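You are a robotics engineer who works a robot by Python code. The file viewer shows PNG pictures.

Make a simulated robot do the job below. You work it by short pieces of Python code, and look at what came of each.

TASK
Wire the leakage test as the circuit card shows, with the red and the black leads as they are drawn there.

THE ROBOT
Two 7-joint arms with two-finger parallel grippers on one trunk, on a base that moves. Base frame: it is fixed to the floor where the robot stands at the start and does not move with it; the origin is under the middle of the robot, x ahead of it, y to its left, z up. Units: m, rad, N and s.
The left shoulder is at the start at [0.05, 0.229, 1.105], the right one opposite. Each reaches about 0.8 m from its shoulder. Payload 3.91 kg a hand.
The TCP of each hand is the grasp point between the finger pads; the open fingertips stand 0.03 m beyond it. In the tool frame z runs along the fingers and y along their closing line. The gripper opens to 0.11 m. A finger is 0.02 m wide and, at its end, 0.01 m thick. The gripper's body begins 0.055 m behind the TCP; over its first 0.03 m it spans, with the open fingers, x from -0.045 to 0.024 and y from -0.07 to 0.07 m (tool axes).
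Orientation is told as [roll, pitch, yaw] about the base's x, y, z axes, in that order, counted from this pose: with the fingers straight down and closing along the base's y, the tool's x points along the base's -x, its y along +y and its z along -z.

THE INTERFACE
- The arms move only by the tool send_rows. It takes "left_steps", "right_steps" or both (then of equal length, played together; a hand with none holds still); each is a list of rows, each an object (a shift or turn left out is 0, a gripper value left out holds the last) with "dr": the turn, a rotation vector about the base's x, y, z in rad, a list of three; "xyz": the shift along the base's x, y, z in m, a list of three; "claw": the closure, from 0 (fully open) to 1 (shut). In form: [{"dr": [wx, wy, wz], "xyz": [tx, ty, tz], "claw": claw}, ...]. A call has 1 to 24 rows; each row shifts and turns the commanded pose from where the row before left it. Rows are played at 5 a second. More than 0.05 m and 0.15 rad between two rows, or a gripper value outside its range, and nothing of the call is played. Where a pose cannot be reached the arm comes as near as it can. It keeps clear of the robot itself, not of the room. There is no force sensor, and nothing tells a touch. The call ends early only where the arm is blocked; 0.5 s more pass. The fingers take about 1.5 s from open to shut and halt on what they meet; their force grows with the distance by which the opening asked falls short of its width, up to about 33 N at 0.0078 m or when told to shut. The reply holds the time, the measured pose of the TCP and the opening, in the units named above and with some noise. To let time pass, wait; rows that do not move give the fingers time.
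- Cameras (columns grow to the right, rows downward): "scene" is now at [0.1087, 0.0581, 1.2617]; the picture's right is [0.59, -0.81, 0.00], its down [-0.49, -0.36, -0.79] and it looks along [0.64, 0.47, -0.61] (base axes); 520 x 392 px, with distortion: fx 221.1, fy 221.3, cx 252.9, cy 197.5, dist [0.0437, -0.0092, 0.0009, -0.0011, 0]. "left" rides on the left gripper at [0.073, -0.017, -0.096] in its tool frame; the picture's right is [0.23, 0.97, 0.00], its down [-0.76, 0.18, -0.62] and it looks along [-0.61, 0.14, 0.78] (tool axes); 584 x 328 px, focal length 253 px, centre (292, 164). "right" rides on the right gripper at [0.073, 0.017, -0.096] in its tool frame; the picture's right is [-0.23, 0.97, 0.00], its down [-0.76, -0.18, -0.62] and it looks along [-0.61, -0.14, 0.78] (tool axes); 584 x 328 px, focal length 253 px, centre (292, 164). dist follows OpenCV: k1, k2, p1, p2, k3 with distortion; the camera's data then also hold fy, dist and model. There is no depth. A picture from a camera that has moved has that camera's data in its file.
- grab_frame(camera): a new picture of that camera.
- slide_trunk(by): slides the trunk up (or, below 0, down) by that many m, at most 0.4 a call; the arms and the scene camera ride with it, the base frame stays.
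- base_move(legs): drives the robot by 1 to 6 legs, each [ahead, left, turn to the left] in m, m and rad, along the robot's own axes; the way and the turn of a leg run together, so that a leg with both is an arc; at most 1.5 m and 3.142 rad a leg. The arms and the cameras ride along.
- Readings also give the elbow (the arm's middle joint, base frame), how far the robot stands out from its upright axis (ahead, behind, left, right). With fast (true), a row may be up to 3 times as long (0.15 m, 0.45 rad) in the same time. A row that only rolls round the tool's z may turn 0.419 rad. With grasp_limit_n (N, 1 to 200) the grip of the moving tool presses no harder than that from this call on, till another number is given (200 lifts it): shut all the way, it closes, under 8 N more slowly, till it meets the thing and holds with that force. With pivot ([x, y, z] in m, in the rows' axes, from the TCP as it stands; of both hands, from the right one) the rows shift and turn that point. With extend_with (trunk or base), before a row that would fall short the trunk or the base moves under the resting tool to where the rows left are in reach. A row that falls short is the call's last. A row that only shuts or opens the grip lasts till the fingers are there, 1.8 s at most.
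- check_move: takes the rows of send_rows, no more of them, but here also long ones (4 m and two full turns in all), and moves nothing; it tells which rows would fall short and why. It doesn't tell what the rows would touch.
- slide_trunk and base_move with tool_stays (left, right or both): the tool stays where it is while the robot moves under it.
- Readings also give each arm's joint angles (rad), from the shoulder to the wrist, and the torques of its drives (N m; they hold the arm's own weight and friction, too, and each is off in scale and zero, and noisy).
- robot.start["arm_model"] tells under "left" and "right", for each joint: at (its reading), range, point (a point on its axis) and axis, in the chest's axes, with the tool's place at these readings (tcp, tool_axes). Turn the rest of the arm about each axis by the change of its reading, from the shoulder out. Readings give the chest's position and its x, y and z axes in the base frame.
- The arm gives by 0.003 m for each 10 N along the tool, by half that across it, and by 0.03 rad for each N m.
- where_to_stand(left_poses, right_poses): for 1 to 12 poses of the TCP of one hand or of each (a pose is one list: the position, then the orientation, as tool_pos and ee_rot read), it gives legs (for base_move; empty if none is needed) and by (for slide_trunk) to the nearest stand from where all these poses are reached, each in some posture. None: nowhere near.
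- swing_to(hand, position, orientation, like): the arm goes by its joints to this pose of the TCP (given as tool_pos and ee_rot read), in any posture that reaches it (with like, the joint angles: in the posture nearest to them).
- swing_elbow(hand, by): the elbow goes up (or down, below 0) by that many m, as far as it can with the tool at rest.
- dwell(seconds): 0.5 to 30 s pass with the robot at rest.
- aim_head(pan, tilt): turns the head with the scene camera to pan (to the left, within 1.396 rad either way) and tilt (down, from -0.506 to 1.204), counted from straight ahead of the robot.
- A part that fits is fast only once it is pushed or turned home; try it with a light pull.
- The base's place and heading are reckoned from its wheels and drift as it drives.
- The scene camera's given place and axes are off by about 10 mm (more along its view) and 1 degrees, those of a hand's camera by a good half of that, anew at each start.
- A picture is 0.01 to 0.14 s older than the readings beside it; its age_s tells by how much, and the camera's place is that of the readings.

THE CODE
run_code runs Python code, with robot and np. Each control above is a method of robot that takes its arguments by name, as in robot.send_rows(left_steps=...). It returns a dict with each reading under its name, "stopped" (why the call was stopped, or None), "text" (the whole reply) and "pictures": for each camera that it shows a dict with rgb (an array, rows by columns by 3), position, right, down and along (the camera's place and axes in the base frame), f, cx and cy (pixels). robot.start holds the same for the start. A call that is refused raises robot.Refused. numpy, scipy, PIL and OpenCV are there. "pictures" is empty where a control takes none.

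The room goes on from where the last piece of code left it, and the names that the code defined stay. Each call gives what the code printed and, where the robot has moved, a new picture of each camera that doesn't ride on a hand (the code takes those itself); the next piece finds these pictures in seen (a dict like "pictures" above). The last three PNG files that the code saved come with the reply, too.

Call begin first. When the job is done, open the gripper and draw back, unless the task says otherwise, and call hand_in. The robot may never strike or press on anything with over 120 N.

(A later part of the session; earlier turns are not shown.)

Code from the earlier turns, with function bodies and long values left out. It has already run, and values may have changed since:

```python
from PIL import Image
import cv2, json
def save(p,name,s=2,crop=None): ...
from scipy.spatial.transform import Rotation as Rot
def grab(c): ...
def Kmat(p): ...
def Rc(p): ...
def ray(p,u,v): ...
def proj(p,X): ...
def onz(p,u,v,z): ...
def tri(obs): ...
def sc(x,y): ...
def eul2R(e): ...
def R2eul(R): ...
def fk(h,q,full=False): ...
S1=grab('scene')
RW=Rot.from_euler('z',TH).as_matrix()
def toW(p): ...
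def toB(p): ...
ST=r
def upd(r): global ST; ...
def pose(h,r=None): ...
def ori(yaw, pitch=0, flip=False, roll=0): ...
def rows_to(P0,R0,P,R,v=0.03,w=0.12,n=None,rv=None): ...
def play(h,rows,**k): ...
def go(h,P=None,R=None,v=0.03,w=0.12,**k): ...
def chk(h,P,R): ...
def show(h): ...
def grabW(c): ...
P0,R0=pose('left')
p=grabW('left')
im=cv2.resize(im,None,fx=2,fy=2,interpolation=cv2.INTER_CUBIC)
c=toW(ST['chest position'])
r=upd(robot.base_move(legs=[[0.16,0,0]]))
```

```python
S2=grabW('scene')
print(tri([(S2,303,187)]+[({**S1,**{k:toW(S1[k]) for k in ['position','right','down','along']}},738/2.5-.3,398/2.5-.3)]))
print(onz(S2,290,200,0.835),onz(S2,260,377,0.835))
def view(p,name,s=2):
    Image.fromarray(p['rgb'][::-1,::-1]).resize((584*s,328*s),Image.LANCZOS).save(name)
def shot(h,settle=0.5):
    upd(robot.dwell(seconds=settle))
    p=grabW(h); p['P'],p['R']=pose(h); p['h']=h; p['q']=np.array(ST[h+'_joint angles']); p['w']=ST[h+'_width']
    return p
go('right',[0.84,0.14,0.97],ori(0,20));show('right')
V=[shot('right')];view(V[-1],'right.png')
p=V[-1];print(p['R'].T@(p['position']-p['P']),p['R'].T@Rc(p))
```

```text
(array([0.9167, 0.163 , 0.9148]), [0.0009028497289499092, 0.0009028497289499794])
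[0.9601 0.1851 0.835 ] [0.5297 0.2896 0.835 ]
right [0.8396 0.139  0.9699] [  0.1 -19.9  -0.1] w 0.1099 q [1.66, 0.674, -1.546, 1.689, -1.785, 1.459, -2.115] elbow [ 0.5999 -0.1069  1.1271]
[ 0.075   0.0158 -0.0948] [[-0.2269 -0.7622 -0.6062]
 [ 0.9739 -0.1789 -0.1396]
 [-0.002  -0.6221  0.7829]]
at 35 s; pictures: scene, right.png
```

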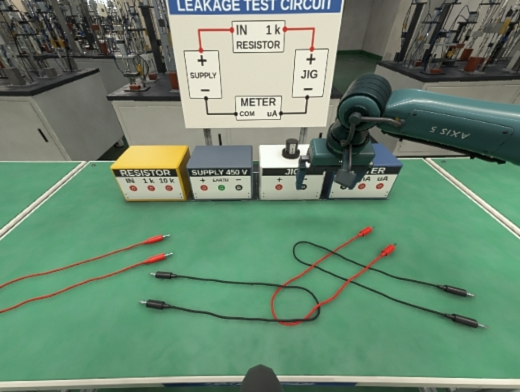

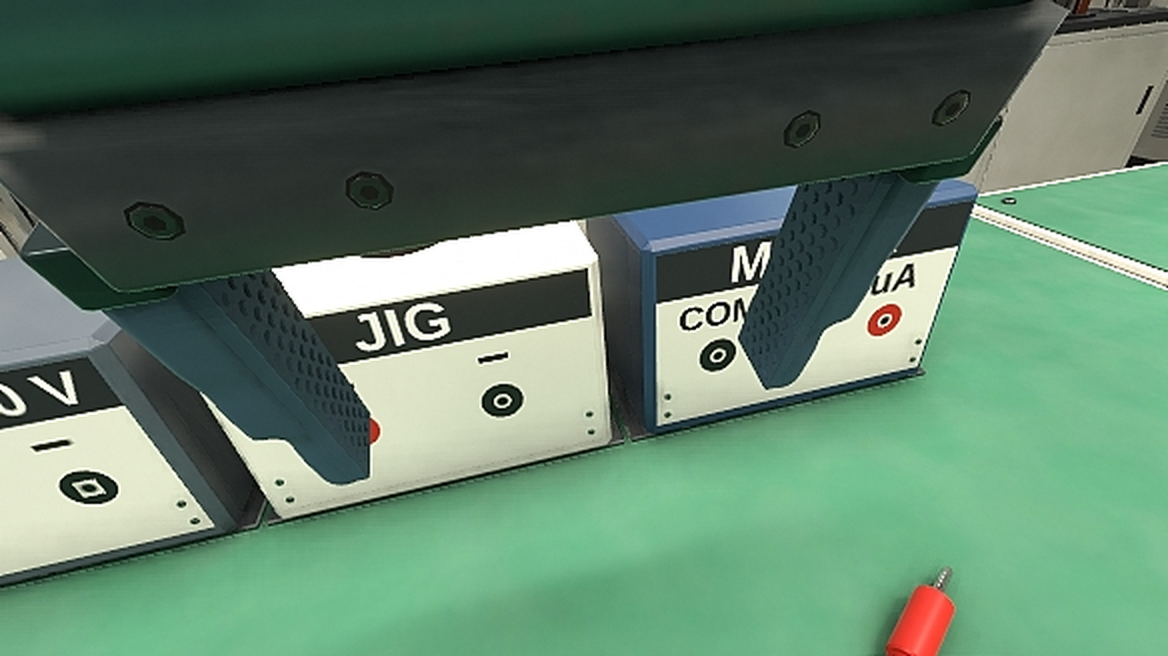

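```python
rs=[robot.dwell(seconds=0.5) for _ in range(5)]
print(np.array([x['right_tool_pos']+x['right_ee_rot'] for x in rs]))
print(np.array([np.r_[grabW('right')['position']] for _ in range(3)]))
poses=[([0.80,0.20,0.97],ori(0,30)),([0.82,0.26,0.96],ori(20,20)),([0.80,0.20,0.98],ori(-25,25)),([0.83,0.06,0.96],ori(25,20)),([0.80,0.05,1.0],ori(0,15,roll=15)),([0.78,0.14,0.96],ori(0,35,roll=-15))]
for P,R in poses:
    go('right',P,R); V.append(shot('right')); show('right')
def sheet(ps,name,cols=2,s=1):
    ims=[cv2.resize(np.ascontiguousarray(p['rgb'][::-1,::-1]),None,fx=s,fy=s,interpolation=cv2.INTER_CUBIC) for p in ps]
    while len(ims)%cols: ims.append(ims[0]*0)
    Image.fromarray(np.vstack([np.hstack(ims[i:i+cols]) for i in range(0,len(ims),cols)])).save(name)
sheet(V[1:],'a.png')
```

```text
[[ 0.7384  0.4228  0.9702  0.003  -0.346   0.353 ]
 [ 0.7384  0.4228  0.9702  0.003  -0.346   0.353 ]
 [ 0.7384  0.4228  0.9702  0.003  -0.346   0.353 ]
 [ 0.7384  0.4229  0.9702  0.002  -0.345   0.353 ]
 [ 0.7384  0.4229  0.9702  0.002  -0.345   0.353 ]]
[[0.7368 0.1548 1.0339]
 [0.7368 0.1548 1.0339]
 [0.7368 0.1548 1.0339]]
right [0.7991 0.1999 0.9701] [ -0.  -29.9   0.1] w 0.1099 q [1.662, 0.599, -1.574, 1.929, -1.991, 1.466, -1.792] elbow [ 0.6125 -0.0866  1.1277]
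right [0.8225 0.2595 0.959 ] [ -0.1 -20.3  20.1] w 0.1099 q [1.634, 0.422, -1.545, 1.639, -1.782, 1.393, -2.255] elbow [ 0.6383 -0.0376  1.1214]
right [0.7974 0.2011 0.9803] [  0.2 -24.9 -24.9] w 0.1099 q [1.723, 0.471, -1.595, 1.785, -1.859, 1.655, -1.417] elbow [ 0.6299 -0.0494  1.1448]
right [0.8315 0.0602 0.9605] [ -0.2 -19.8  24.7] w 0.1099 q [1.634, 0.932, -1.541, 1.721, -1.649, 1.323, -2.77] elbow [ 0.549  -0.1632  1.1171]
right [0.7995 0.0503 1.0006] [ 15.7 -14.7  -4.1] w 0.1099 q [1.712, 1.04, -1.517, 1.78, -1.457, 1.356, -2.356] elbow [ 0.5213 -0.1855  1.1273]
right [0.7818 0.1394 0.9601] [-18.2 -33.8  10.3] w 0.1099 q [1.735, 0.686, -1.731, 2.082, -2.136, 1.585, -1.81] elbow [ 0.5973 -0.1078  1.1398]
at 50 s; pictures: scene, a.png
```

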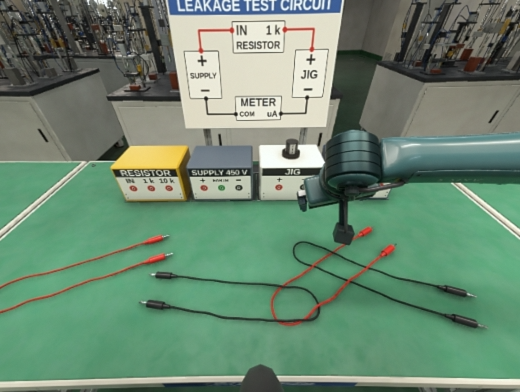

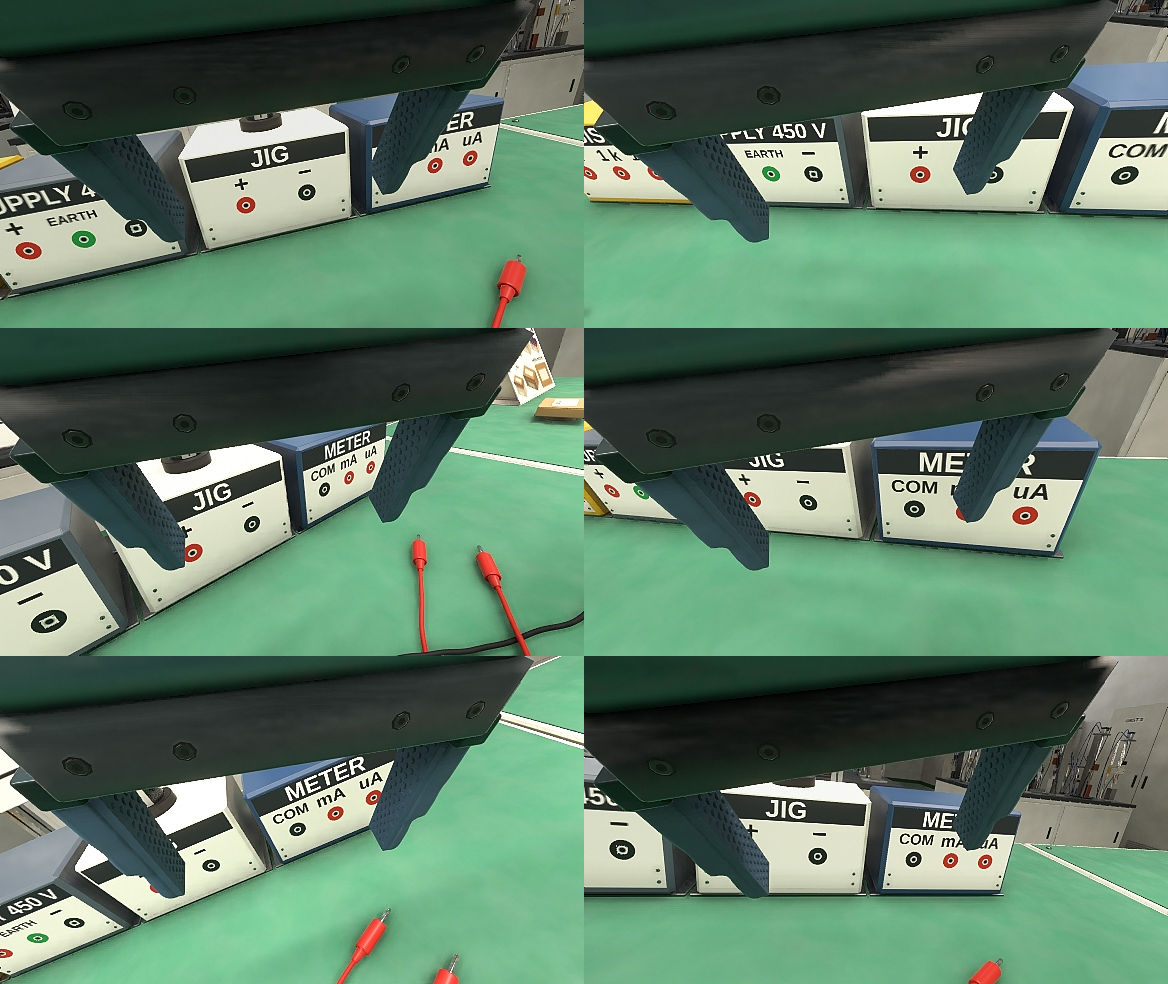

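```python
for p in V: print(p['R'].T@(p['position']-p['P'])*1000, Rot.from_matrix(p['R'].T@Rc(p)).as_euler('xyz',degrees=True))
def fl(u,v): return 583-u,327-v
man={1:{'S+':(29,251),'SE':(84,239),'J+':(246,205),'J-':(307,192),'mA':(435,166),'uA':(470,159)},
2:{'1k':(37,174),'SE':(187,174),'S-':(229,174),'J+':(336,175),'COM':(541,175)},
3:{'S-':(48,293),'J-':(252,196),'COM':(324,162),'mA':(349,150),'uA':(371,140)},
4:{'S+':(28,163),'J-':(224,174),'COM':(330,181),'uA':(441,187)},
5:{'SE':(37,282),'J-':(211,209),'COM':(297,173),'mA':(335,158)},
6:{'S-':(38,193),'J-':(233,200),'COM':(329,203),'mA':(366,204),'uA':(401,206)},
0:{'S-':(44,243),'J-':(251,200),'COM':(358,177),'uA':(442,160)}}
names=sorted({k for m in man.values() for k in m})
SK={}
for n in names:
    ob=[(V[i],*fl(*m[n])) for i,m in man.items() if n in m]
    if len(ob)>1:
        SK[n],e=tri(ob);print(n,SK[n],np.array(e)*1000)
```

```text
[ 74.9792  15.781  -94.8209] [-38.469    0.1168 103.116 ]
[ 73.3607  16.8973 -94.6891] [-38.5936   0.0623 103.0911]
[ 74.4647  17.717  -95.6795] [-38.5436  -0.0146 103.1136]
[ 74.1142  16.7896 -94.36  ] [-38.5009   0.0253 103.1323]
[ 75.0812  19.2543 -95.0476] [-38.6313   0.1123 103.1227]
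[ 74.0368  16.7047 -94.6765] [-38.4587  -0.1104 103.1714]
[ 73.9333  17.0786 -96.2046] [-38.4778  -0.1015 103.1806]
COM [0.9377 0.0512 0.8737] [1.5464 1.1678 2.026  0.5734 1.2513 0.2121]
J+ [0.9352 0.2348 0.8749] [0.7193 0.7193]
J- [0.9357 0.1653 0.8743] [1.7553 0.9936 1.6492 0.9368 1.2411 0.5336]
S+ [0.9271 0.4399 0.8769] [0.4468 0.4468]
S- [0.9379 0.3509 0.8714] [0.7041 0.3038 0.7344 0.6227]
SE [0.934  0.3976 0.8742] [0.8103 0.8005 0.0124]
mA [0.9378 0.0013 0.8743] [1.1233 0.9191 0.7352 1.0329]
uA [ 0.9383 -0.0491  0.8736] [1.6688 0.5205 1.0531 1.2716 0.2437]
at 50 s; pictures: none, as the robot has not moved
```

```python
from scipy.optimize import least_squares
from scipy import ndimage as ndi
def projN(p,X):
    Xc=(np.asarray(X)-p['position'])@Rc(p)
    return np.stack([p['cx']+p['f']*Xc[...,0]/Xc[...,2],p['cy']+p['f']*Xc[...,1]/Xc[...,2]],-1)
def onx(p,u,v,x):
    o,d=ray(p,u,v); return o+d*(x-o[0])/d[0]
def rect(p,C,e1,e2,half,res):
    h1,h2=(half,half) if np.isscalar(half) else half
    a=np.arange(-h1,h1+1e-9,res);b=np.arange(-h2,h2+1e-9,res)
    X=np.asarray(C)+a[None,:,None]*np.asarray(e1,float)+b[:,None,None]*np.asarray(e2,float)
    uv=projN(p,X).astype(np.float32)
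    return cv2.remap(p['rgb'],uv[...,0],uv[...,1],cv2.INTER_CUBIC),X
def sock(p,uv,x):
    C=onx(p,*uv,x)
    for it in range(2):
        im,X=rect(p,C,[0,-1,0],[0,0,-1],0.015,0.0002)
        g=im.min(2).astype(float)
        rr=np.linalg.norm(X-C,axis=2)
        bg=np.median(g[(rr>0.0125)&(rr<0.0145)]);fg=np.median(g[(rr>0.006)&(rr<0.008)])
        m=ndi.binary_fill_holes(g<(bg+fg)/2);lb,n=ndi.label(m);k=lb[75,75]
        if k==0: return None,0,0
        m=lb==k;C=X[m].mean(0)
    rad=np.sqrt(m.sum()/np.pi)*0.0002
    return projN(p,C),rad,np.linalg.norm(X[m]-C,axis=1).max()/rad
OBS=[]
for i,m in man.items():
    for n in m:
        uv,rad,el=sock(V[i],fl(*m[n]),0.937)
        print(i,n,uv-fl(*m[n]),round(rad*1000,2),round(el,2),end=' | ')
        if el<1.15 and n in SK: OBS.append((i,n,uv))
def camcorr(p,x,src='cam'):
    q=dict(p)
    if src=='cam': o,R=p['position'],Rc(p)
    else: o,R=p['P']+p['R']@NOM[p['h']][0],p['R']@NOM[p['h']][1]
    q['position']=o+R@x[:3];R=R@Rot.from_rotvec(x[3:6]).as_matrix()
    q['right'],q['down'],q['along']=R.T
    if len(x)>6: q['f']=p['f']*(1+x[6])
    return q
NOM={'right':(np.mean([p['R'].T@(p['position']-p['P']) for p in V],0),Rot.from_matrix([p['R'].T@Rc(p) for p in V]).mean().as_matrix())}
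def BA(src):
    ns=list(SK)
    def f(x):
        cs=[camcorr(p,x[:7],src) for p in V];Xs=x[7:].reshape(-1,3)
        return np.r_[np.concatenate([projN(cs[i],Xs[ns.index(n)])-uv for i,n,uv in OBS]),x[:3]/0.02,x[3:6]/0.05,x[6]/0.002]
    s=least_squares(f,np.r_[np.zeros(7),np.concatenate([SK[n] for n in ns])],x_scale=0.01)
    print('\n',src,'rms',np.sqrt(np.mean(s.fun[:-7]**2)),s.x[:7]);print(dict(zip(ns,s.x[7:].reshape(-1,3))))
    return s
s1=BA('cam');s2=BA('tcp')
```

```text
1 S+ [0.7268 0.6105] 10.36 1.03 | 1 SE [0.5875 0.1455] 10.29 1.03 | 1 J+ [0.4735 0.1978] 10.17 1.02 | 1 J- [ 0.6007 -0.0356] 10.13 1.03 | 1 mA [0.4151 0.8336] 10.09 1.02 | 1 uA [0.3048 1.1635] 10.1 1.02 | 2 1k [-0.1396  1.2271] 10.55 1.04 | 2 SE [0.3993 0.5249] 10.32 1.03 | 2 S- [-0.0004  0.2896] 10.34 1.02 | 2 J+ [0.3336 0.7623] 10.3 1.02 | 2 COM [ 0.837  -0.1921] 10.24 1.02 | 3 S- [-0.9663 -0.025 ] 10.35 1.02 | 3 J- [0.3105 0.2389] 10.19 1.01 | 3 COM [-0.063   0.8983] 10.07 1.03 | 3 mA [0.308 0.726] 10.06 1.04 | 3 uA [0.8083 0.996 ] 10.04 1.05 | 4 S+ [0.5767 0.4414] 10.71 1.05 | 4 J- [ 0.1518 -0.2891] 10.41 1.02 | 4 COM [0.0761 0.3533] 10.36 1.03 | 4 uA [ 0.4781 -0.3007] 10.36 1.02 | 5 SE [-0.4787  0.2324] 10.37 1.04 | 5 J- [ 0.2627 -0.1908] 10.23 1.03 | 5 COM [-0.1605 -0.0068] 10.19 1.03 | 5 mA [-0.0762  0.8981] 10.18 1.04 | 6 S- [ 0.0512 -0.4013] 10.39 1.02 | 6 J- [-0.3205  0.1356] 10.24 1.02 | 6 COM [-0.177 -0.017] 10.17 1.02 | 6 mA [-0.1226 -0.2424] 10.2 1.03 | 6 uA [0.3285 0.5981] 10.19 1.02 | 0 S- [-0.1914 -0.4691] 10.44 1.03 | 0 J- [0.1924 0.081 ] 10.26 1.02 | 0 COM [-0.4283 -0.2613] 10.18 1.03 | 0 uA [0.3115 0.2992] 10.17 1.03 | 
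 cam rms 0.3546832671673719 [-0.0023  0.0033 -0.0021  0.0052 -0.0055  0.0141 -0.0002]
{'COM': array([0.9355, 0.0474, 0.8753]), 'J+': array([0.9323, 0.2316, 0.879 ]), 'J-': array([0.9361, 0.1622, 0.876 ]), 'S+': array([0.934 , 0.4429, 0.8799]), 'S-': array([0.9378, 0.3477, 0.8759]), 'SE': array([0.9394, 0.3979, 0.8758]), 'mA': array([ 0.9368, -0.0035,  0.8745]), 'uA': array([ 0.9351, -0.0521,  0.8748])}

 tcp rms 0.2989589170576802 [-0.0021  0.0036  0.0007  0.0046 -0.0053  0.0087  0.0002]
{'COM': array([0.9395, 0.0471, 0.8743]), 'J+': array([0.9419, 0.2318, 0.8731]), 'J-': array([0.9388, 0.1618, 0.875 ]), 'S+': array([0.9395, 0.4464, 0.8749]), 'S-': array([0.9392, 0.3468, 0.8748]), 'SE': array([0.9387, 0.3959, 0.8756]), 'mA': array([ 0.9374, -0.0023,  0.8756]), 'uA': array([ 0.9388, -0.0529,  0.8746])}
at 50 s; pictures: none, as the robot has not moved
```

```python
XC={'right':s2.x[:6].copy()}
def cc(p):
    a=camcorr(p,XC[p['h']],'tcp'); return a
for n,uv in dict(rB1=(365,232),rB2=(387,251),rA1=(154,240),rA2=(160,259),bA1=(164,275),bA2=(156,304),bB1=(455,292),bB2=(464,321)).items(): print(n,onz(S2,*uv,0.835))
W=[]
for P,R in [([0.80,0.07,0.93],ori(-40,15)),([0.80,0.02,0.93],ori(40,0)),([0.80,0.05,0.93],ori(-90,0))]:
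    go('right',P,R); W.append(shot('right')); show('right')
sheet(W,'a.png')
```

```text
rB1 [0.8269 0.0093 0.835 ]
rB2 [ 0.7664 -0.0174  0.835 ]
rA1 [0.8009 0.5466 0.835 ]
rA2 [0.744 0.513 0.835]
bA1 [0.7028 0.4907 0.835 ]
bA2 [0.6411 0.4859 0.835 ]
bB1 [ 0.6672 -0.1013  0.835 ]
bB2 [ 0.6129 -0.0777  0.835 ]
right [0.7989 0.0704 0.9289] [ -0.2 -14.8 -39.9] w 0.1099 q [1.613, 0.798, -1.597, 1.775, -1.798, 1.599, -1.471] elbow [ 0.577  -0.1361  1.1147]
!! right hand out of reach, approached as far as the arm can: row 12 (row 12: joint 7 at its end (1 is at the shoulder); short by 0.005 m and 0.105 rad)
right [0.7981 0.0253 0.9298] [-0.5 -0.8 33.7] w 0.1099 q [1.592, 0.897, -1.55, 1.613, -1.566, 1.595, -3.014] elbow [ 0.5582 -0.1573  1.1109]
right [0.8    0.0499 0.9295] [ -0.4  -0.2 -89.9] w 0.1099 q [1.562, 0.829, -1.517, 1.592, -1.571, 1.625, -0.808] elbow [ 0.5726 -0.1431  1.1062]
at 60 s; pictures: scene, a.png
```

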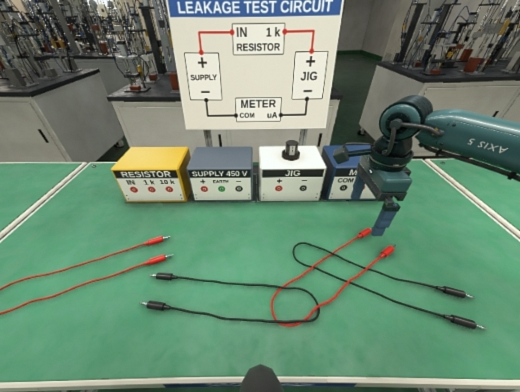

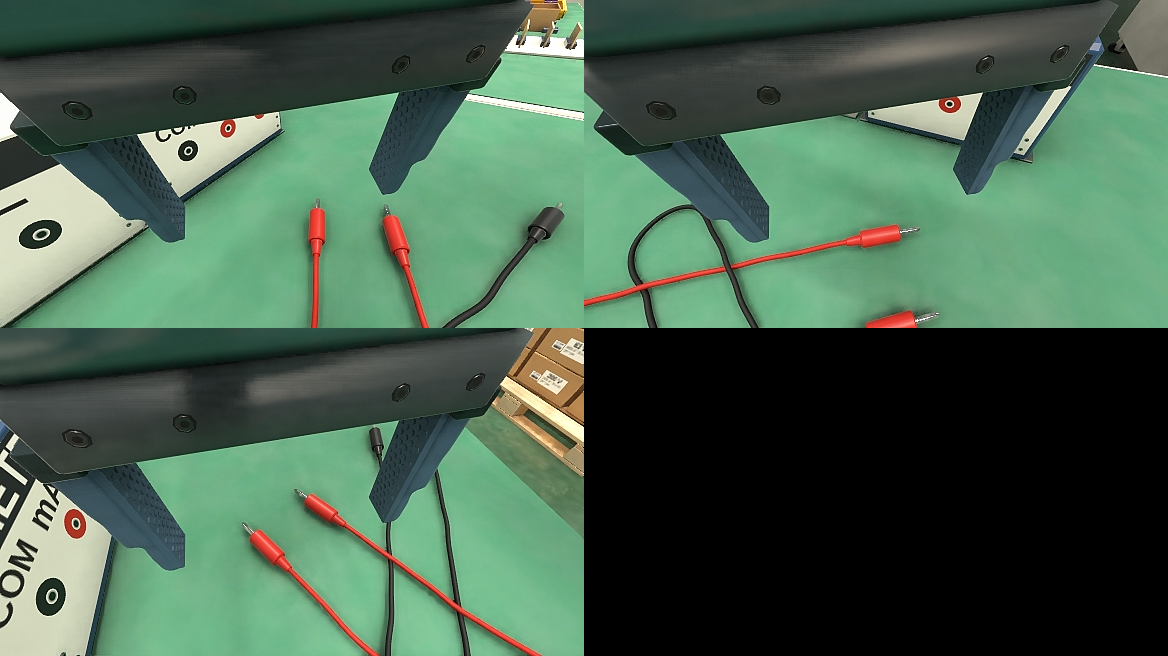

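```python
Wc=[cc(p) for p in W]
X1,e=tri([(Wc[0],*fl(318,199)),(Wc[1],*fl(919-584,229)),(Wc[2],*fl(243,523-328))]);print(X1,e)
X2,e=tri([(Wc[0],*fl(386,205.5)),(Wc[1],*fl(939-584,315.5)),(Wc[2],*fl(295,490-328))]);print(X2,e)
def grid(im,half,res,step=0.005,labx=None):
    im=np.ascontiguousarray(im).copy();h1,h2=(half,half) if np.isscalar(half) else half
    for k in range(-int(h1/step),int(h1/step)+1):
        u=int(round((k*step+h1)/res));cv2.line(im,(u,0),(u,10 if k%2 else 18),(255,255,0),1)
        if k%2==0: cv2.putText(im,str(int(round(k*step*1000))),(u-10,32),0,0.4,(255,255,0),1)
    for k in range(-int(h2/step),int(h2/step)+1):
        u=int(round((k*step+h2)/res));cv2.line(im,(0,u),(10 if k%2 else 18,u),(255,255,0),1)
        if k%2==0: cv2.putText(im,str(int(round(k*step*1000))),(20,u+4),0,0.4,(255,255,0),1)
    cv2.drawMarker(im,(int(round(h1/res)),int(round(h2/res))),(0,255,255),cv2.MARKER_CROSS,12,1)
    return im
def dirv(yaw): return np.array([np.cos(np.radians(yaw)),np.sin(np.radians(yaw)),0])
def top(p,C,yaw,half=(0.06,0.02),res=0.0001):
    return grid(rect(p,C,dirv(yaw),dirv(yaw-90),half,res)[0],half,res)
Image.fromarray(np.vstack([top(p,X1-0.03*dirv(-48),-48) for p in Wc])).save('a.png')
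```

```text
[ 0.8279 -0.0066  0.8261] [0.0004077180440921433, 0.00043381808307253235, 0.0003063493714983675]
[ 0.7716 -0.0347  0.8249] [0.0007811076684767554, 0.0005295458495876131, 0.0007334112258603523]
at 60 s; pictures: a.png
```

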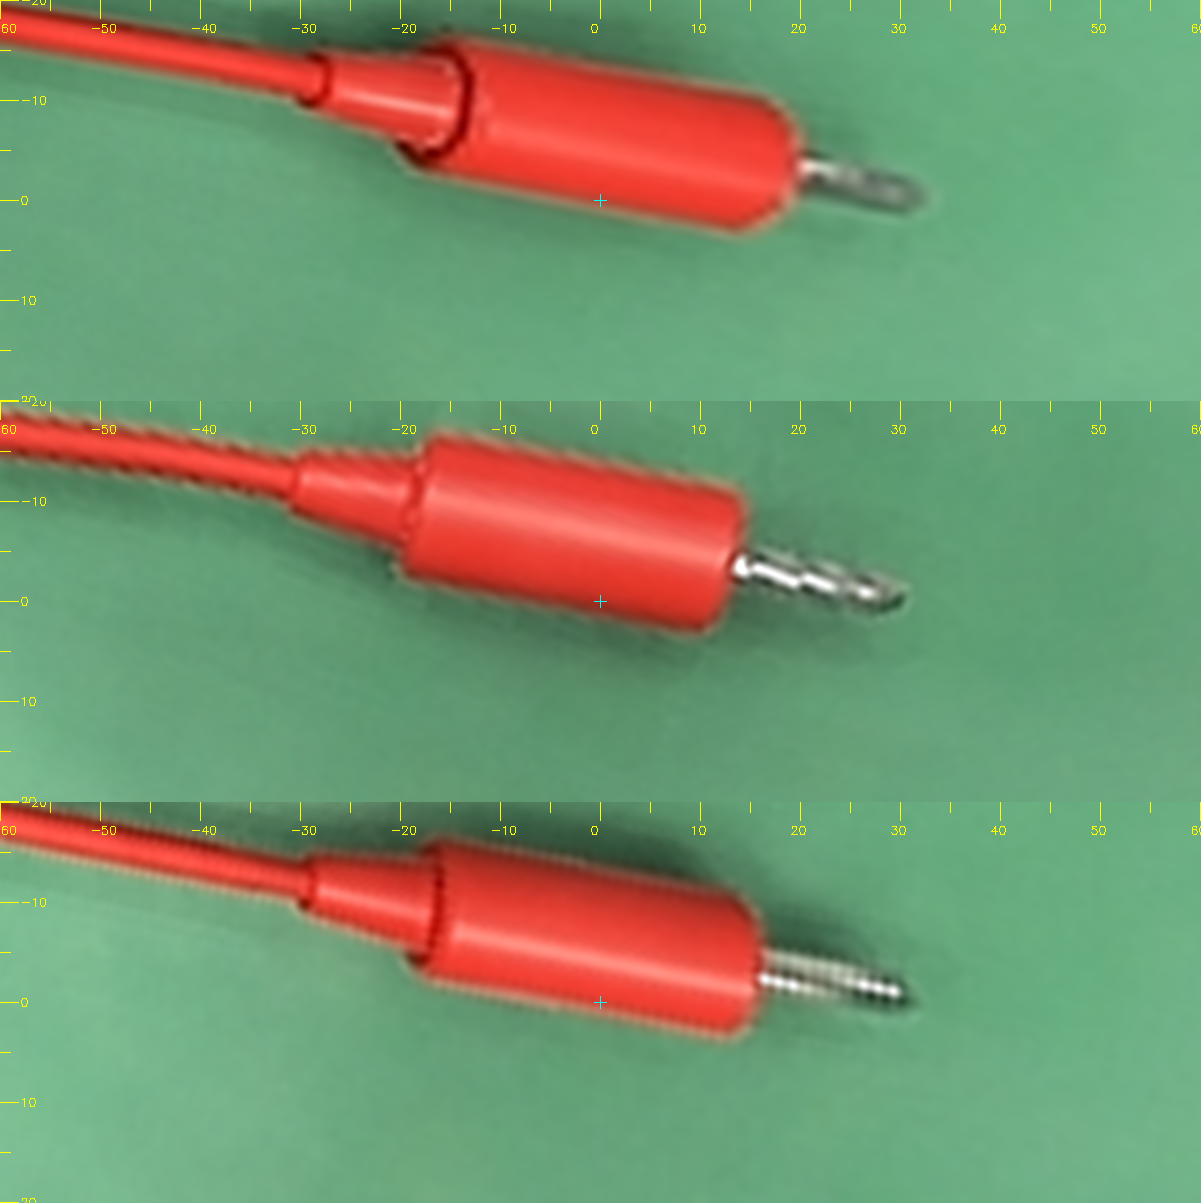

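```python
for i,uv in [(0,(590/2,262/2)),(0,(655/2,246/2)),(1,(183,165)),(4,(874-584,445-328))]:
    print(onx(cc(V[i]),*fl(*uv),0.939))
for i,uv in [(0,(610/2,442/2)),(0,(272/2,520/2))]:
    print(onx(cc(V[i]),*fl(*uv),0.939))
p=Wc[2]
def T2W(p,x): return p['P']+np.asarray(x)@p['R'].T
ims=[]
for s in (1,-1):
    ims.append(grid(rect(p,T2W(p,[0,s*0.055,0.0]),p['R'][:,0],p['R'][:,2],(0.025,0.04),0.0001)[0],(0.025,0.04),0.0001))
Image.fromarray(np.hstack(ims)).save('a.png')
```

```text
[0.939  0.1121 0.941 ]
[0.939  0.0819 0.9432]
[0.939  0.2824 0.9338]
[0.939  0.082  0.9419]
[0.939  0.1092 0.8296]
[0.939  0.2876 0.8297]
at 60 s; pictures: a.png
```

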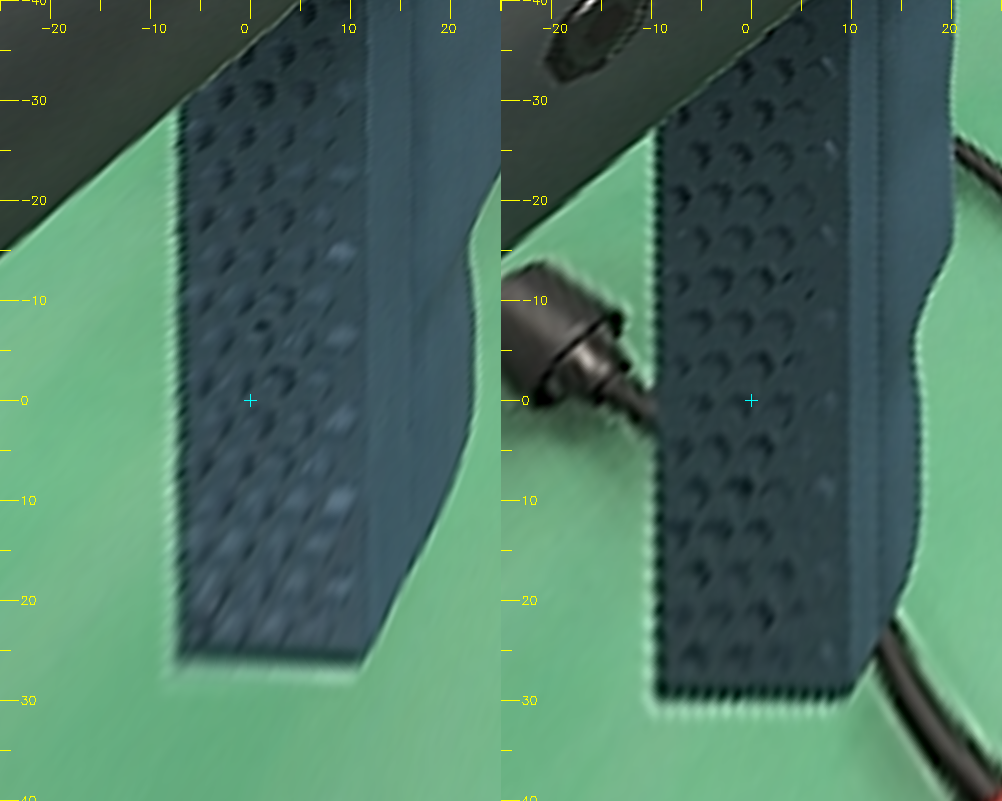

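```python
go('right',[0.76,0.10,1.0],ori(-40,12))
r=upd(robot.base_move(legs=[[0.03,0.30,0]]));print(r['robot x, y, heading'],toW(ST['chest position']))
go('right',[0.80,0.52,0.96],ori(0,20));show('right')
V2=[shot('right')];view(V2[-1],'right.png')
```

```text
[0.0939, 0.6794, 0.358] [0.3241 0.6014 1.1065]
right [0.7988 0.5202 0.9607] [  0.1 -19.9  -0.1] w 0.1099 q [1.648, 0.536, -1.553, 1.888, -1.831, 1.529, -1.78] elbow [0.6511 0.2303 1.1262]
at 68 s; pictures: scene, right.png
```

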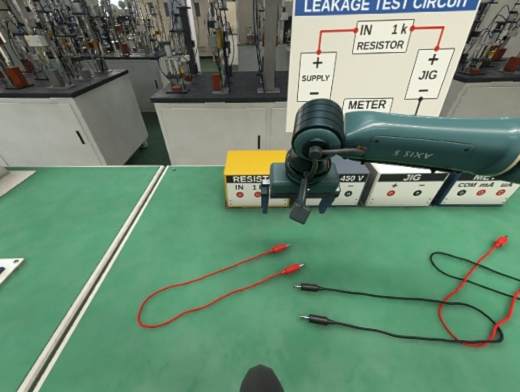

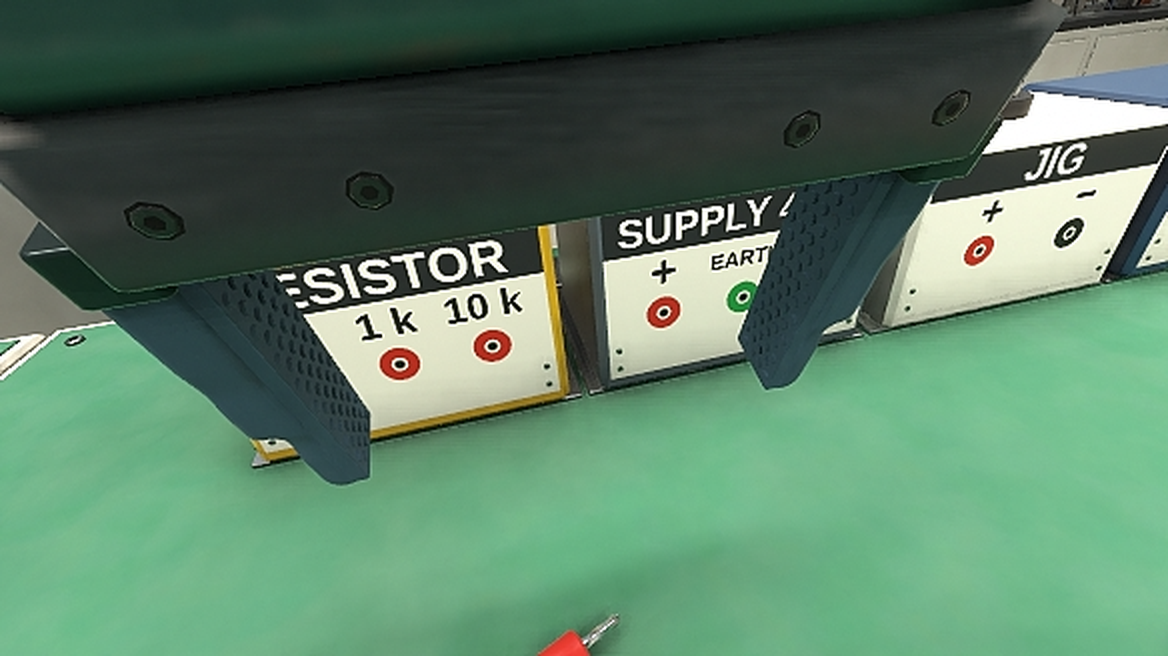

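```python
MY={'IN':0.647,'1k':0.597,'10k':0.547,'S+':0.447,'SE':0.397,'S-':0.347,'J+':0.232,'J-':0.162,'COM':0.047,'mA':-0.003,'uA':-0.053}
SX,SY,SZ=0.939,0.0,0.875
def SP(n): return np.array([SX,MY[n]+SY,SZ])
def detect(p,verbose=False,tol=0.006):
    out={}
    for n in MY:
        X=SP(n)
        if (X-p['position'])@p['along']<0.03: continue
        uv=projN(p,X)
        if not(12<uv[0]<572 and 12<uv[1]<316): continue
        try: u,rad,el=sock(p,uv,SX)
        except Exception: continue
        if u is None: continue
        d=onx(p,*u,SX)-X
        if verbose: print(n,d*1000,round(rad*1000,1),round(el,2))
        if 0.009<rad<0.0115 and el<1.12 and np.linalg.norm(d)<tol: out[n]=u
    return out
detect(cc(V2[0]),True)
for P,R in [([0.84,0.60,0.93],ori(0,12)),([0.82,0.52,0.93],ori(30,20)),([0.84,0.60,0.94],ori(-35,15)),([0.86,0.46,0.92],ori(0,12)),([0.82,0.42,0.96],ori(15,20,roll=10))]:
    go('right',P,R); V2.append(shot('right')); print(list(detect(cc(V2[-1]))))
go('right',[0.76,0.35,1.0],ori(-40,12))
print(chk('left',[0.82,0.80,0.95],ori(-60,20)))
```

```text
IN [ 0.     -0.2825 -1.4945] 2.2 2.04
1k [ 0.     -2.7654 -2.2768] 10.4 1.02
10k [ 0.     -3.0163 -2.2267] 10.4 1.03
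S+ [ 0.     -3.4087 -2.16  ] 10.4 1.03
SE [ 0.     -8.7275 -3.6   ] 13.6 1.42
J+ [ 0.    -3.826 -1.977] 10.4 1.04
J- [ 0.     -3.9659 -1.8911] 10.4 1.03
['IN', '1k', '10k', 'SE', 'S-']
['IN', '1k', '10k', 'SE', 'S-']
['1k', '10k', 'S+']
['S+', 'SE', 'J+', 'J-']
['10k', 'S+', 'SE', 'J+']
every row is in reach
at 80 s; pictures: scene
```

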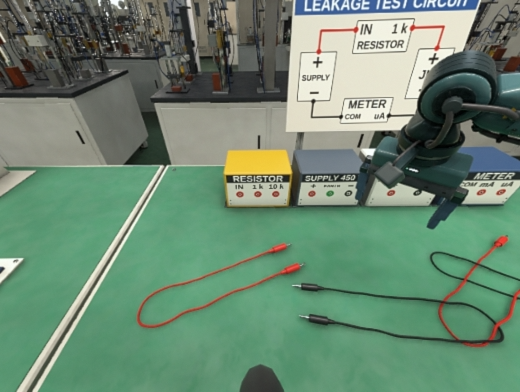

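```python
VL=[]
for P,R in [([0.80,0.78,1.02],ori(-60,20)),([0.82,0.76,0.94],ori(-60,20)),([0.80,0.62,0.95],ori(-25,20)),([0.84,0.68,0.93],ori(-45,10,roll=-10)),([0.82,0.64,0.95],ori(5,22))]:
    go('left',P,R); VL.append(shot('left')); show('left')
NOM['left']=(np.mean([p['R'].T@(p['position']-p['P']) for p in VL],0),Rot.from_matrix([p['R'].T@Rc(p) for p in VL]).mean().as_matrix())
XC['left']=np.zeros(6)
for p in VL: print(detect(cc(p),True,0.015).keys())
sheet(VL,'a.png')
```

```text
left [0.8013 0.7797 1.0215] [  0.1 -20.1 -60.4] w 0.1101 q [-0.651, 2.512, 0.607, 1.82, -0.754, 0.857, 2.697] elbow [0.5431 1.003  1.3008]
left [0.8194 0.7576 0.94  ] [  0.1 -20.  -59.9] w 0.1101 q [-0.89, 2.562, 0.654, 1.791, -0.925, 0.698, 2.812] elbow [0.5896 0.9882 1.2626]
!! left hand out of reach, approached as far as the arm can: row 1 (row 1: joint 2, 7 at its end (1 is at the shoulder); short by 0.007 m and 0.035 rad)
left [0.8181 0.7425 0.9404] [ -0.2 -20.  -55.5] w 0.1101 q [-0.927, 2.56, 0.733, 1.808, -1.04, 0.723, 3.009] elbow [0.5951 0.9881 1.2576]
!! left hand out of reach, approached as far as the arm can: row 1 (row 1: joint 2, 7 at its end (1 is at the shoulder); short by 0.02 m and 0.087 rad)
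left [0.8175 0.7417 0.9399] [ -0.6 -19.7 -54.8] w 0.1101 q [-0.932, 2.567, 0.737, 1.798, -1.03, 0.73, 3.011] elbow [0.598  0.9861 1.2552]
!! left hand out of reach, approached as far as the arm can: row 1 (row 1: joint 2, 7 at its end (1 is at the shoulder); short by 0.011 m and 0.105 rad)
left [0.8175 0.7417 0.9399] [ -0.8 -19.7 -54.7] w 0.1101 q [-0.932, 2.567, 0.735, 1.798, -1.03, 0.73, 3.011] elbow [0.598  0.9861 1.2552]
IN [ 0.     -5.8965  3.3072] 10.0 1.03
1k [ 0.     -6.2907  3.9759] 10.0 1.03
10k [ 0.     -6.4178  4.7821] 10.2 1.03
S+ [ 0.     -6.3569  6.1439] 10.1 1.05
SE [ 0.     -6.2921  6.9097] 10.2 1.06
S- [ 0.     -6.2279  7.4355] 10.5 1.09
J+ [ 0.     -5.6311  9.3367] 10.4 1.1
J- [ 0.     -3.7512 13.5565] 12.9 1.44
dict_keys(['IN', '1k', '10k', 'S+', 'SE', 'S-', 'J+'])
IN [ 0.     -3.9363  3.7477] 9.9 1.02
1k [ 0.     -3.9996  4.3938] 9.9 1.02
10k [ 0.     -3.8546  5.0567] 9.9 1.03
S+ [ 0.     -3.4368 14.0084] 12.2 1.48
J+ [  0.       2.6693 -15.3261] 10.9 1.63
dict_keys(['IN', '1k', '10k'])
IN [ 0.     -2.4886  2.9017] 9.8 1.02
1k [ 0.     -2.4349  3.6324] 9.8 1.01
10k [ 0.     -2.1412  4.3363] 9.9 1.02
S+ [ 0.     -2.3067 10.7794] 13.3 1.41
SE [ 0.     -3.0803 12.8783] 12.5 1.51
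S- [0.     6.3553 2.0119] 10.7 1.99
J- [  0.       0.9366 -10.0263] 13.2 1.55
COM [0.     3.1714 0.2335] 2.6 1.87
uA [  0.       0.4957 -12.9781] 13.6 1.34
dict_keys(['IN', '1k', '10k'])
IN [ 0.     -3.5437  1.1033] 9.9 1.02
1k [ 0.     -3.8463  1.7757] 9.9 1.01
10k [ 0.     -3.7816  2.4597] 9.9 1.02
S+ [ 0.     -4.006   9.6775] 13.5 1.42
SE [ 0.     -3.2917  9.6132] 10.8 1.81
dict_keys(['IN', '1k', '10k'])
IN [ 0.     -3.8071  1.0644] 9.9 1.02
1k [ 0.     -4.1534  1.8427] 9.9 1.01
10k [ 0.     -4.082   2.6345] 9.9 1.02
S+ [ 0.     -4.3419  9.8874] 13.4 1.43
SE [ 0.     -2.5965 11.5433] 12.9 1.5
S- [0.    0.135 2.231] 12.2 1.63
dict_keys(['IN', '1k', '10k'])
at 88 s; pictures: scene, a.png
```

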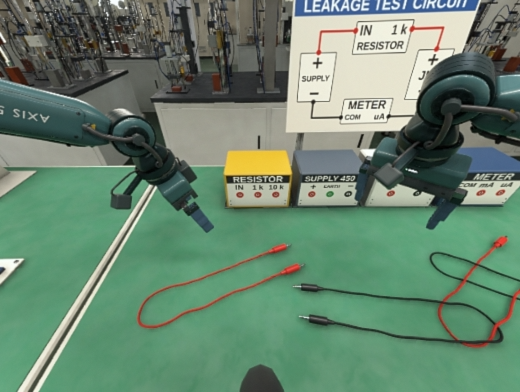

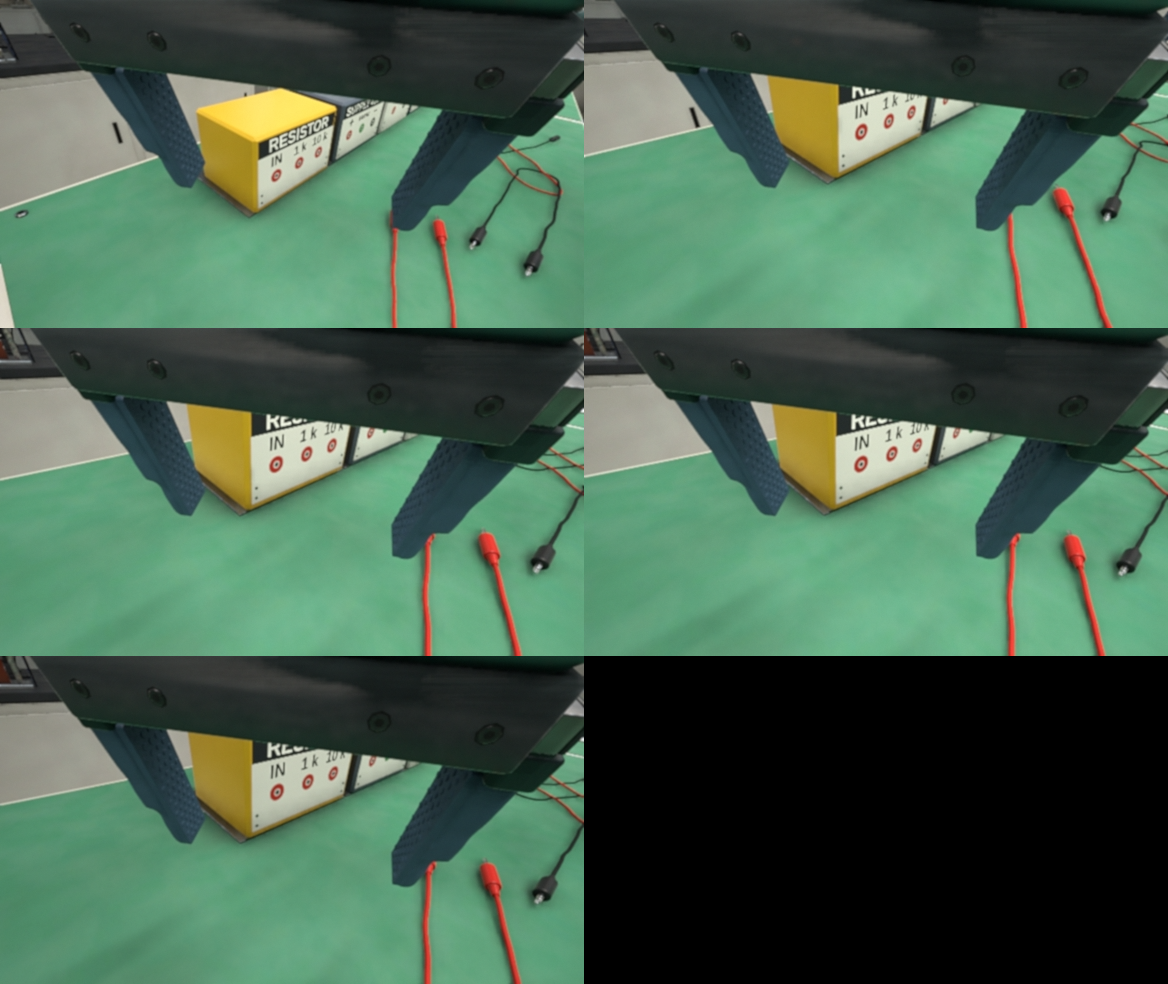

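```python
def swing(h,P,R,like=None):
    k={} if like is None else {'like':list(map(float,like))}
    return upd(robot.swing_to(hand=h,position=list(map(float,toB(np.array(P,float)))),orientation=list(map(float,R2eul(RW@R))),**k))
go('left',[0.70,0.90,1.08],ori(-90,15));show('left')
swing('left',[0.72,0.90,1.08],ori(-95,15),[1.7,1.2,-1.55,1.8,-1.5,1.3,2.2]);show('left')
for P,R in [([0.84,0.78,0.95],ori(-90,15)),([0.86,0.74,0.90],ori(-90,20)),([0.82,0.66,0.92],ori(-75,20))]: print(chk('left',P,R))
```

```text
left [0.7005 0.9007 1.081 ] [ -0.1 -15.1 -89.9] w 0.1101 q [-0.48, 1.984, 0.791, 1.923, -0.92, 1.531, 2.206] elbow [0.4472 1.1092 1.2222]
left [0.7196 0.9005 1.0799] [  0.1 -15.1 -94.9] w 0.1101 q [1.97, 1.197, -1.539, 1.834, -1.094, 1.761, 2.225] elbow [0.4968 1.1131 1.1589]
every row is in reach
every row is in reach
every row is in reach
at 95 s; pictures: scene
```

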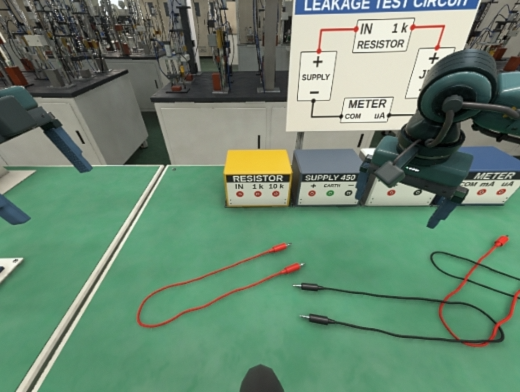

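```python
VL=VL[:3]
for P,R in [([0.84,0.78,0.95],ori(-90,15)),([0.86,0.74,0.91],ori(-90,20)),([0.83,0.64,0.93],ori(-75,20)),([0.85,0.56,0.95],ori(-85,10,roll=10))]:
    go('left',P,R); VL.append(shot('left')); show('left')
go('left',[0.80,0.88,0.98],ori(-90,15))
for p in VL: p['det']=detect(cc(p),False,0.012);p['st']=1
for p in V2: p['det']=detect(cc(p));p['st']=1
for p in V: p['det']=detect(cc(p));p['st']=0
print([list(p['det']) for p in VL])
ALL=[p for p in V+V2+VL if p['det']]
def sockW(n,s):  # s: x,y,z,yaw about y=0.3
    return np.array([s[0]-(MY[n]-0.3)*s[3],MY[n]+s[1],s[2]])
def BA2(ALL):
    n=len(ALL)
    def f(x):
        m={'right':x[:6],'left':x[6:12]};st=x[12:20].reshape(2,4);nz=x[20:].reshape(n,6);o=[]
        for p,e in zip(ALL,nz):
            c=camcorr(p,m[p['h']]+e,'tcp')
            for k,uv in p['det'].items(): o+=list((projN(c,sockW(k,st[p['st']]))-uv)/0.15)
        return np.r_[o,(nz/([0.0006]*3+[0.0015]*3)).ravel(),x[:12]/([0.004]*3+[0.012]*3+[0.004]*3+[0.012]*3)]
    s=least_squares(f,np.r_[XC['right'],XC['left'],[.939,0,.875,0]*2,np.zeros(6*n)],x_scale=0.002)
    no=sum(2*len(p['det']) for p in ALL)
    print('px rms',np.sqrt(np.mean(s.fun[:no]**2))*0.15,'\n',s.x[:12].reshape(2,6),'\n',s.x[12:20].reshape(2,4),'\n',s.x[20:].reshape(n,6).std(0))
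    print('sd',np.sqrt(np.diag(np.linalg.inv(s.jac.T@s.jac)))[:20])
    return s
s3=BA2(ALL); print(s3.x[20:].reshape(-1,6)*1000)
```

```text
left [0.84   0.7781 0.9499] [  0.2 -14.8 -90.2] w 0.1101 q [1.698, 0.74, -1.674, 1.531, -1.293, 1.375, 2.332] elbow [0.6115 1.0258 1.1365]
left [0.8609 0.7425 0.9102] [ -0.3 -19.9 -89.7] w 0.1101 q [1.592, 0.644, -1.66, 1.417, -1.279, 1.264, 2.297] elbow [0.6318 1.0036 1.1096]
left [0.8292 0.6387 0.9321] [ -0.1 -20.1 -74.9] w 0.1101 q [1.691, 0.483, -1.716, 1.587, -1.384, 1.138, 2.902] elbow [0.6568 0.9587 1.1369]
left [0.8491 0.5584 0.9469] [ 10.3  -9.7 -86.9] w 0.1101 q [1.759, 0.14, -1.752, 1.34, -1.471, 1.248, 2.836] elbow [0.678  0.8563 1.1576]
[['IN', '1k', '10k', 'S+', 'SE', 'S-', 'J+'], ['IN', '1k', '10k'], ['IN', '1k', '10k'], ['IN', '1k', '10k'], ['IN', '1k'], ['IN', '10k', 'S+', 'SE'], ['1k', '10k', 'S+', 'SE']]
px rms 0.026753108425105376 
 [[-0.0011  0.0041  0.0005  0.0045 -0.0046  0.0074]
 [ 0.0008 -0.0021  0.0015  0.0056  0.0036  0.009 ]] 
 [[ 0.9395  0.001   0.8752  0.0002]
 [ 0.9389 -0.0012  0.8747  0.0019]] 
 [0.0004 0.0004 0.0003 0.0006 0.0006 0.0005]
sd [0.0007 0.001  0.0008 0.0016 0.0018 0.0011 0.0009 0.0012 0.0009 0.0024 0.0024 0.0032 0.0007 0.0006 0.0012 0.0021 0.0008 0.0006 0.0012 0.002 ]
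[[-0.5029 -0.0814 -0.4762  0.3215 -0.4755  0.1697]
 [ 0.3507 -0.2999  0.3635  0.5561  0.7742  0.5925]
 [ 0.0411 -0.0184 -0.6164  0.084  -0.3791 -0.0151]
 [ 0.3396 -0.0951  0.2419  0.4758  0.6683  0.5488]
 [-0.014   0.2078  0.2582 -0.2881 -0.0508 -0.3472]
 [-0.4415 -0.0778 -0.0938  0.3521 -0.4367 -1.1124]
 [ 0.2915  0.2762  0.2056 -0.5036 -0.6973  0.0122]
 [ 0.6433  0.304  -0.4301 -0.5373  0.386   0.9801]
 [-0.3507 -0.5947 -0.0726  0.7662 -0.348  -0.7848]
 [-0.1774  0.374   0.5093 -0.7028  0.3558  0.3074]
 [-0.1427 -0.1011 -0.1797 -0.2639 -0.277  -0.4209]
 [-0.519   0.6113  0.2684 -0.6721  0.2634 -0.3866]
 [ 0.4567 -0.4122  0.034   0.4822  0.1447  0.5716]
 [ 0.3656 -0.6958  0.0157  1.3297  1.1063 -0.4537]
 [ 0.076  -0.5496  0.0267  0.9337  0.0566 -0.1137]
 [-0.5329  0.1357 -0.0107 -0.1467 -1.0337  0.2791]
 [ 0.6644 -0.0537 -0.2452 -0.1451  1.1232 -0.1068]
 [ 0.063   0.5738 -0.1859 -1.2228  0.141   0.1123]
 [-0.229   0.0218  0.0274 -0.1065 -0.5894  0.1223]
 [-0.3887  0.5211  0.4064 -0.5544 -0.748   0.3011]]
at 105 s; pictures: scene
```

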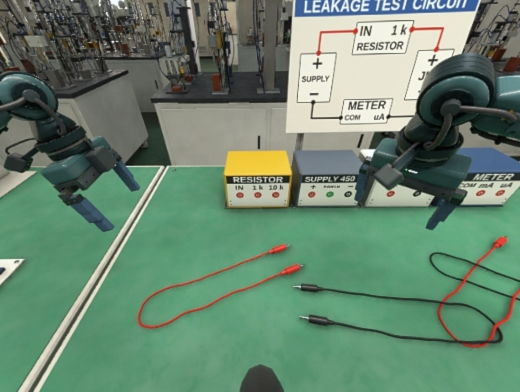

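```python
XC['right']=s3.x[:6].copy();XC['left']=s3.x[6:12].copy()
SX,SY,SZ=0.9385,-0.0012,0.875
ZA=0.827; PIT=12
def claw(h,w,n=1,**k):
    return upd(robot.send_rows(**{h+'_steps':[{'claw':float(np.clip(1-w/0.11,0,1))}]*n},**k))
def fitplug(p,C,yaw,z=ZA):
    C=np.array([C[0],C[1],z])
    for it in range(4):
        im,X=rect(p,C,dirv(yaw),dirv(yaw-90),(0.05,0.02),0.0002)
        f=im.astype(float)+1;g=(f[...,1]-np.maximum(f[...,0],f[...,2]))/f[...,1]
        m=ndi.binary_fill_holes(g<0.09);lb,n=ndi.label(m)
        dt=ndi.distance_transform_edt(m);a=(np.arange(m.shape[1])*0.0002-0.05);b=np.arange(m.shape[0])*0.0002-0.02
        sc_=dt-0.2*np.abs(b)[:,None]/0.0002-0.1*np.abs(a)[None]/0.0002
        m=lb==lb.flat[sc_.argmax()]
        wd=m.sum(0)*0.0002;mid=(m*b[:,None]).sum(0)/np.maximum(m.sum(0),1)
        body=wd>0.9*np.percentile(wd,85);i0,i1=np.where(body)[0][[0,-1]]
        sel=np.zeros_like(body);sel[i0+10:i1-10]=True
        tip=a[np.where(wd>0.001)[0][-1]]
        sel|=(a>tip-0.009)&(a<tip-0.003)&(wd<0.006)
        k,c=np.polyfit(a[sel],mid[sel],1);a0=(a[i0]+a[i1])/2
        C=C+dirv(yaw)*a0+dirv(yaw-90)*(k*a0+c);yaw-=np.degrees(np.arctan(k))
    print('C',C,'yaw',round(yaw,2),'tip',round((tip-a0)*1000,1),'w',np.median(wd[body]),'len',a[i1]-a[i0])
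    return C,yaw
def gpose(C,yaw,up=0,back=0.002,pit=None):
    R=ori(yaw,pit or PIT)
    return np.array([C[0],C[1],ZA+up])-back*dirv(yaw)-R[:,2]*GZ,R
GZ=0.0255
S=grabW('scene');print(onz(S,279,248,ZA),onz(S,291,244,ZA),onz(S,291,269,ZA))
C,yaw=np.array([0.785,0.55,ZA]),-62
go('right',*gpose(C,yaw,0.07));claw('right',0.04)
p=cc(shot('right'));view(p,'right.png')
C,yaw=fitplug(p,C,yaw)
Image.fromarray(top(p,C,yaw)).save('a.png')
```

```text
[0.8113 0.5364 0.827 ] [0.8241 0.5048 0.827 ] [0.7516 0.5148 0.827 ]
C [0.7564 0.6315 0.827 ] yaw -68.41 tip 60.4 w 0.0402 len 0.0792
at 108 s; pictures: scene, right.png, a.png
```

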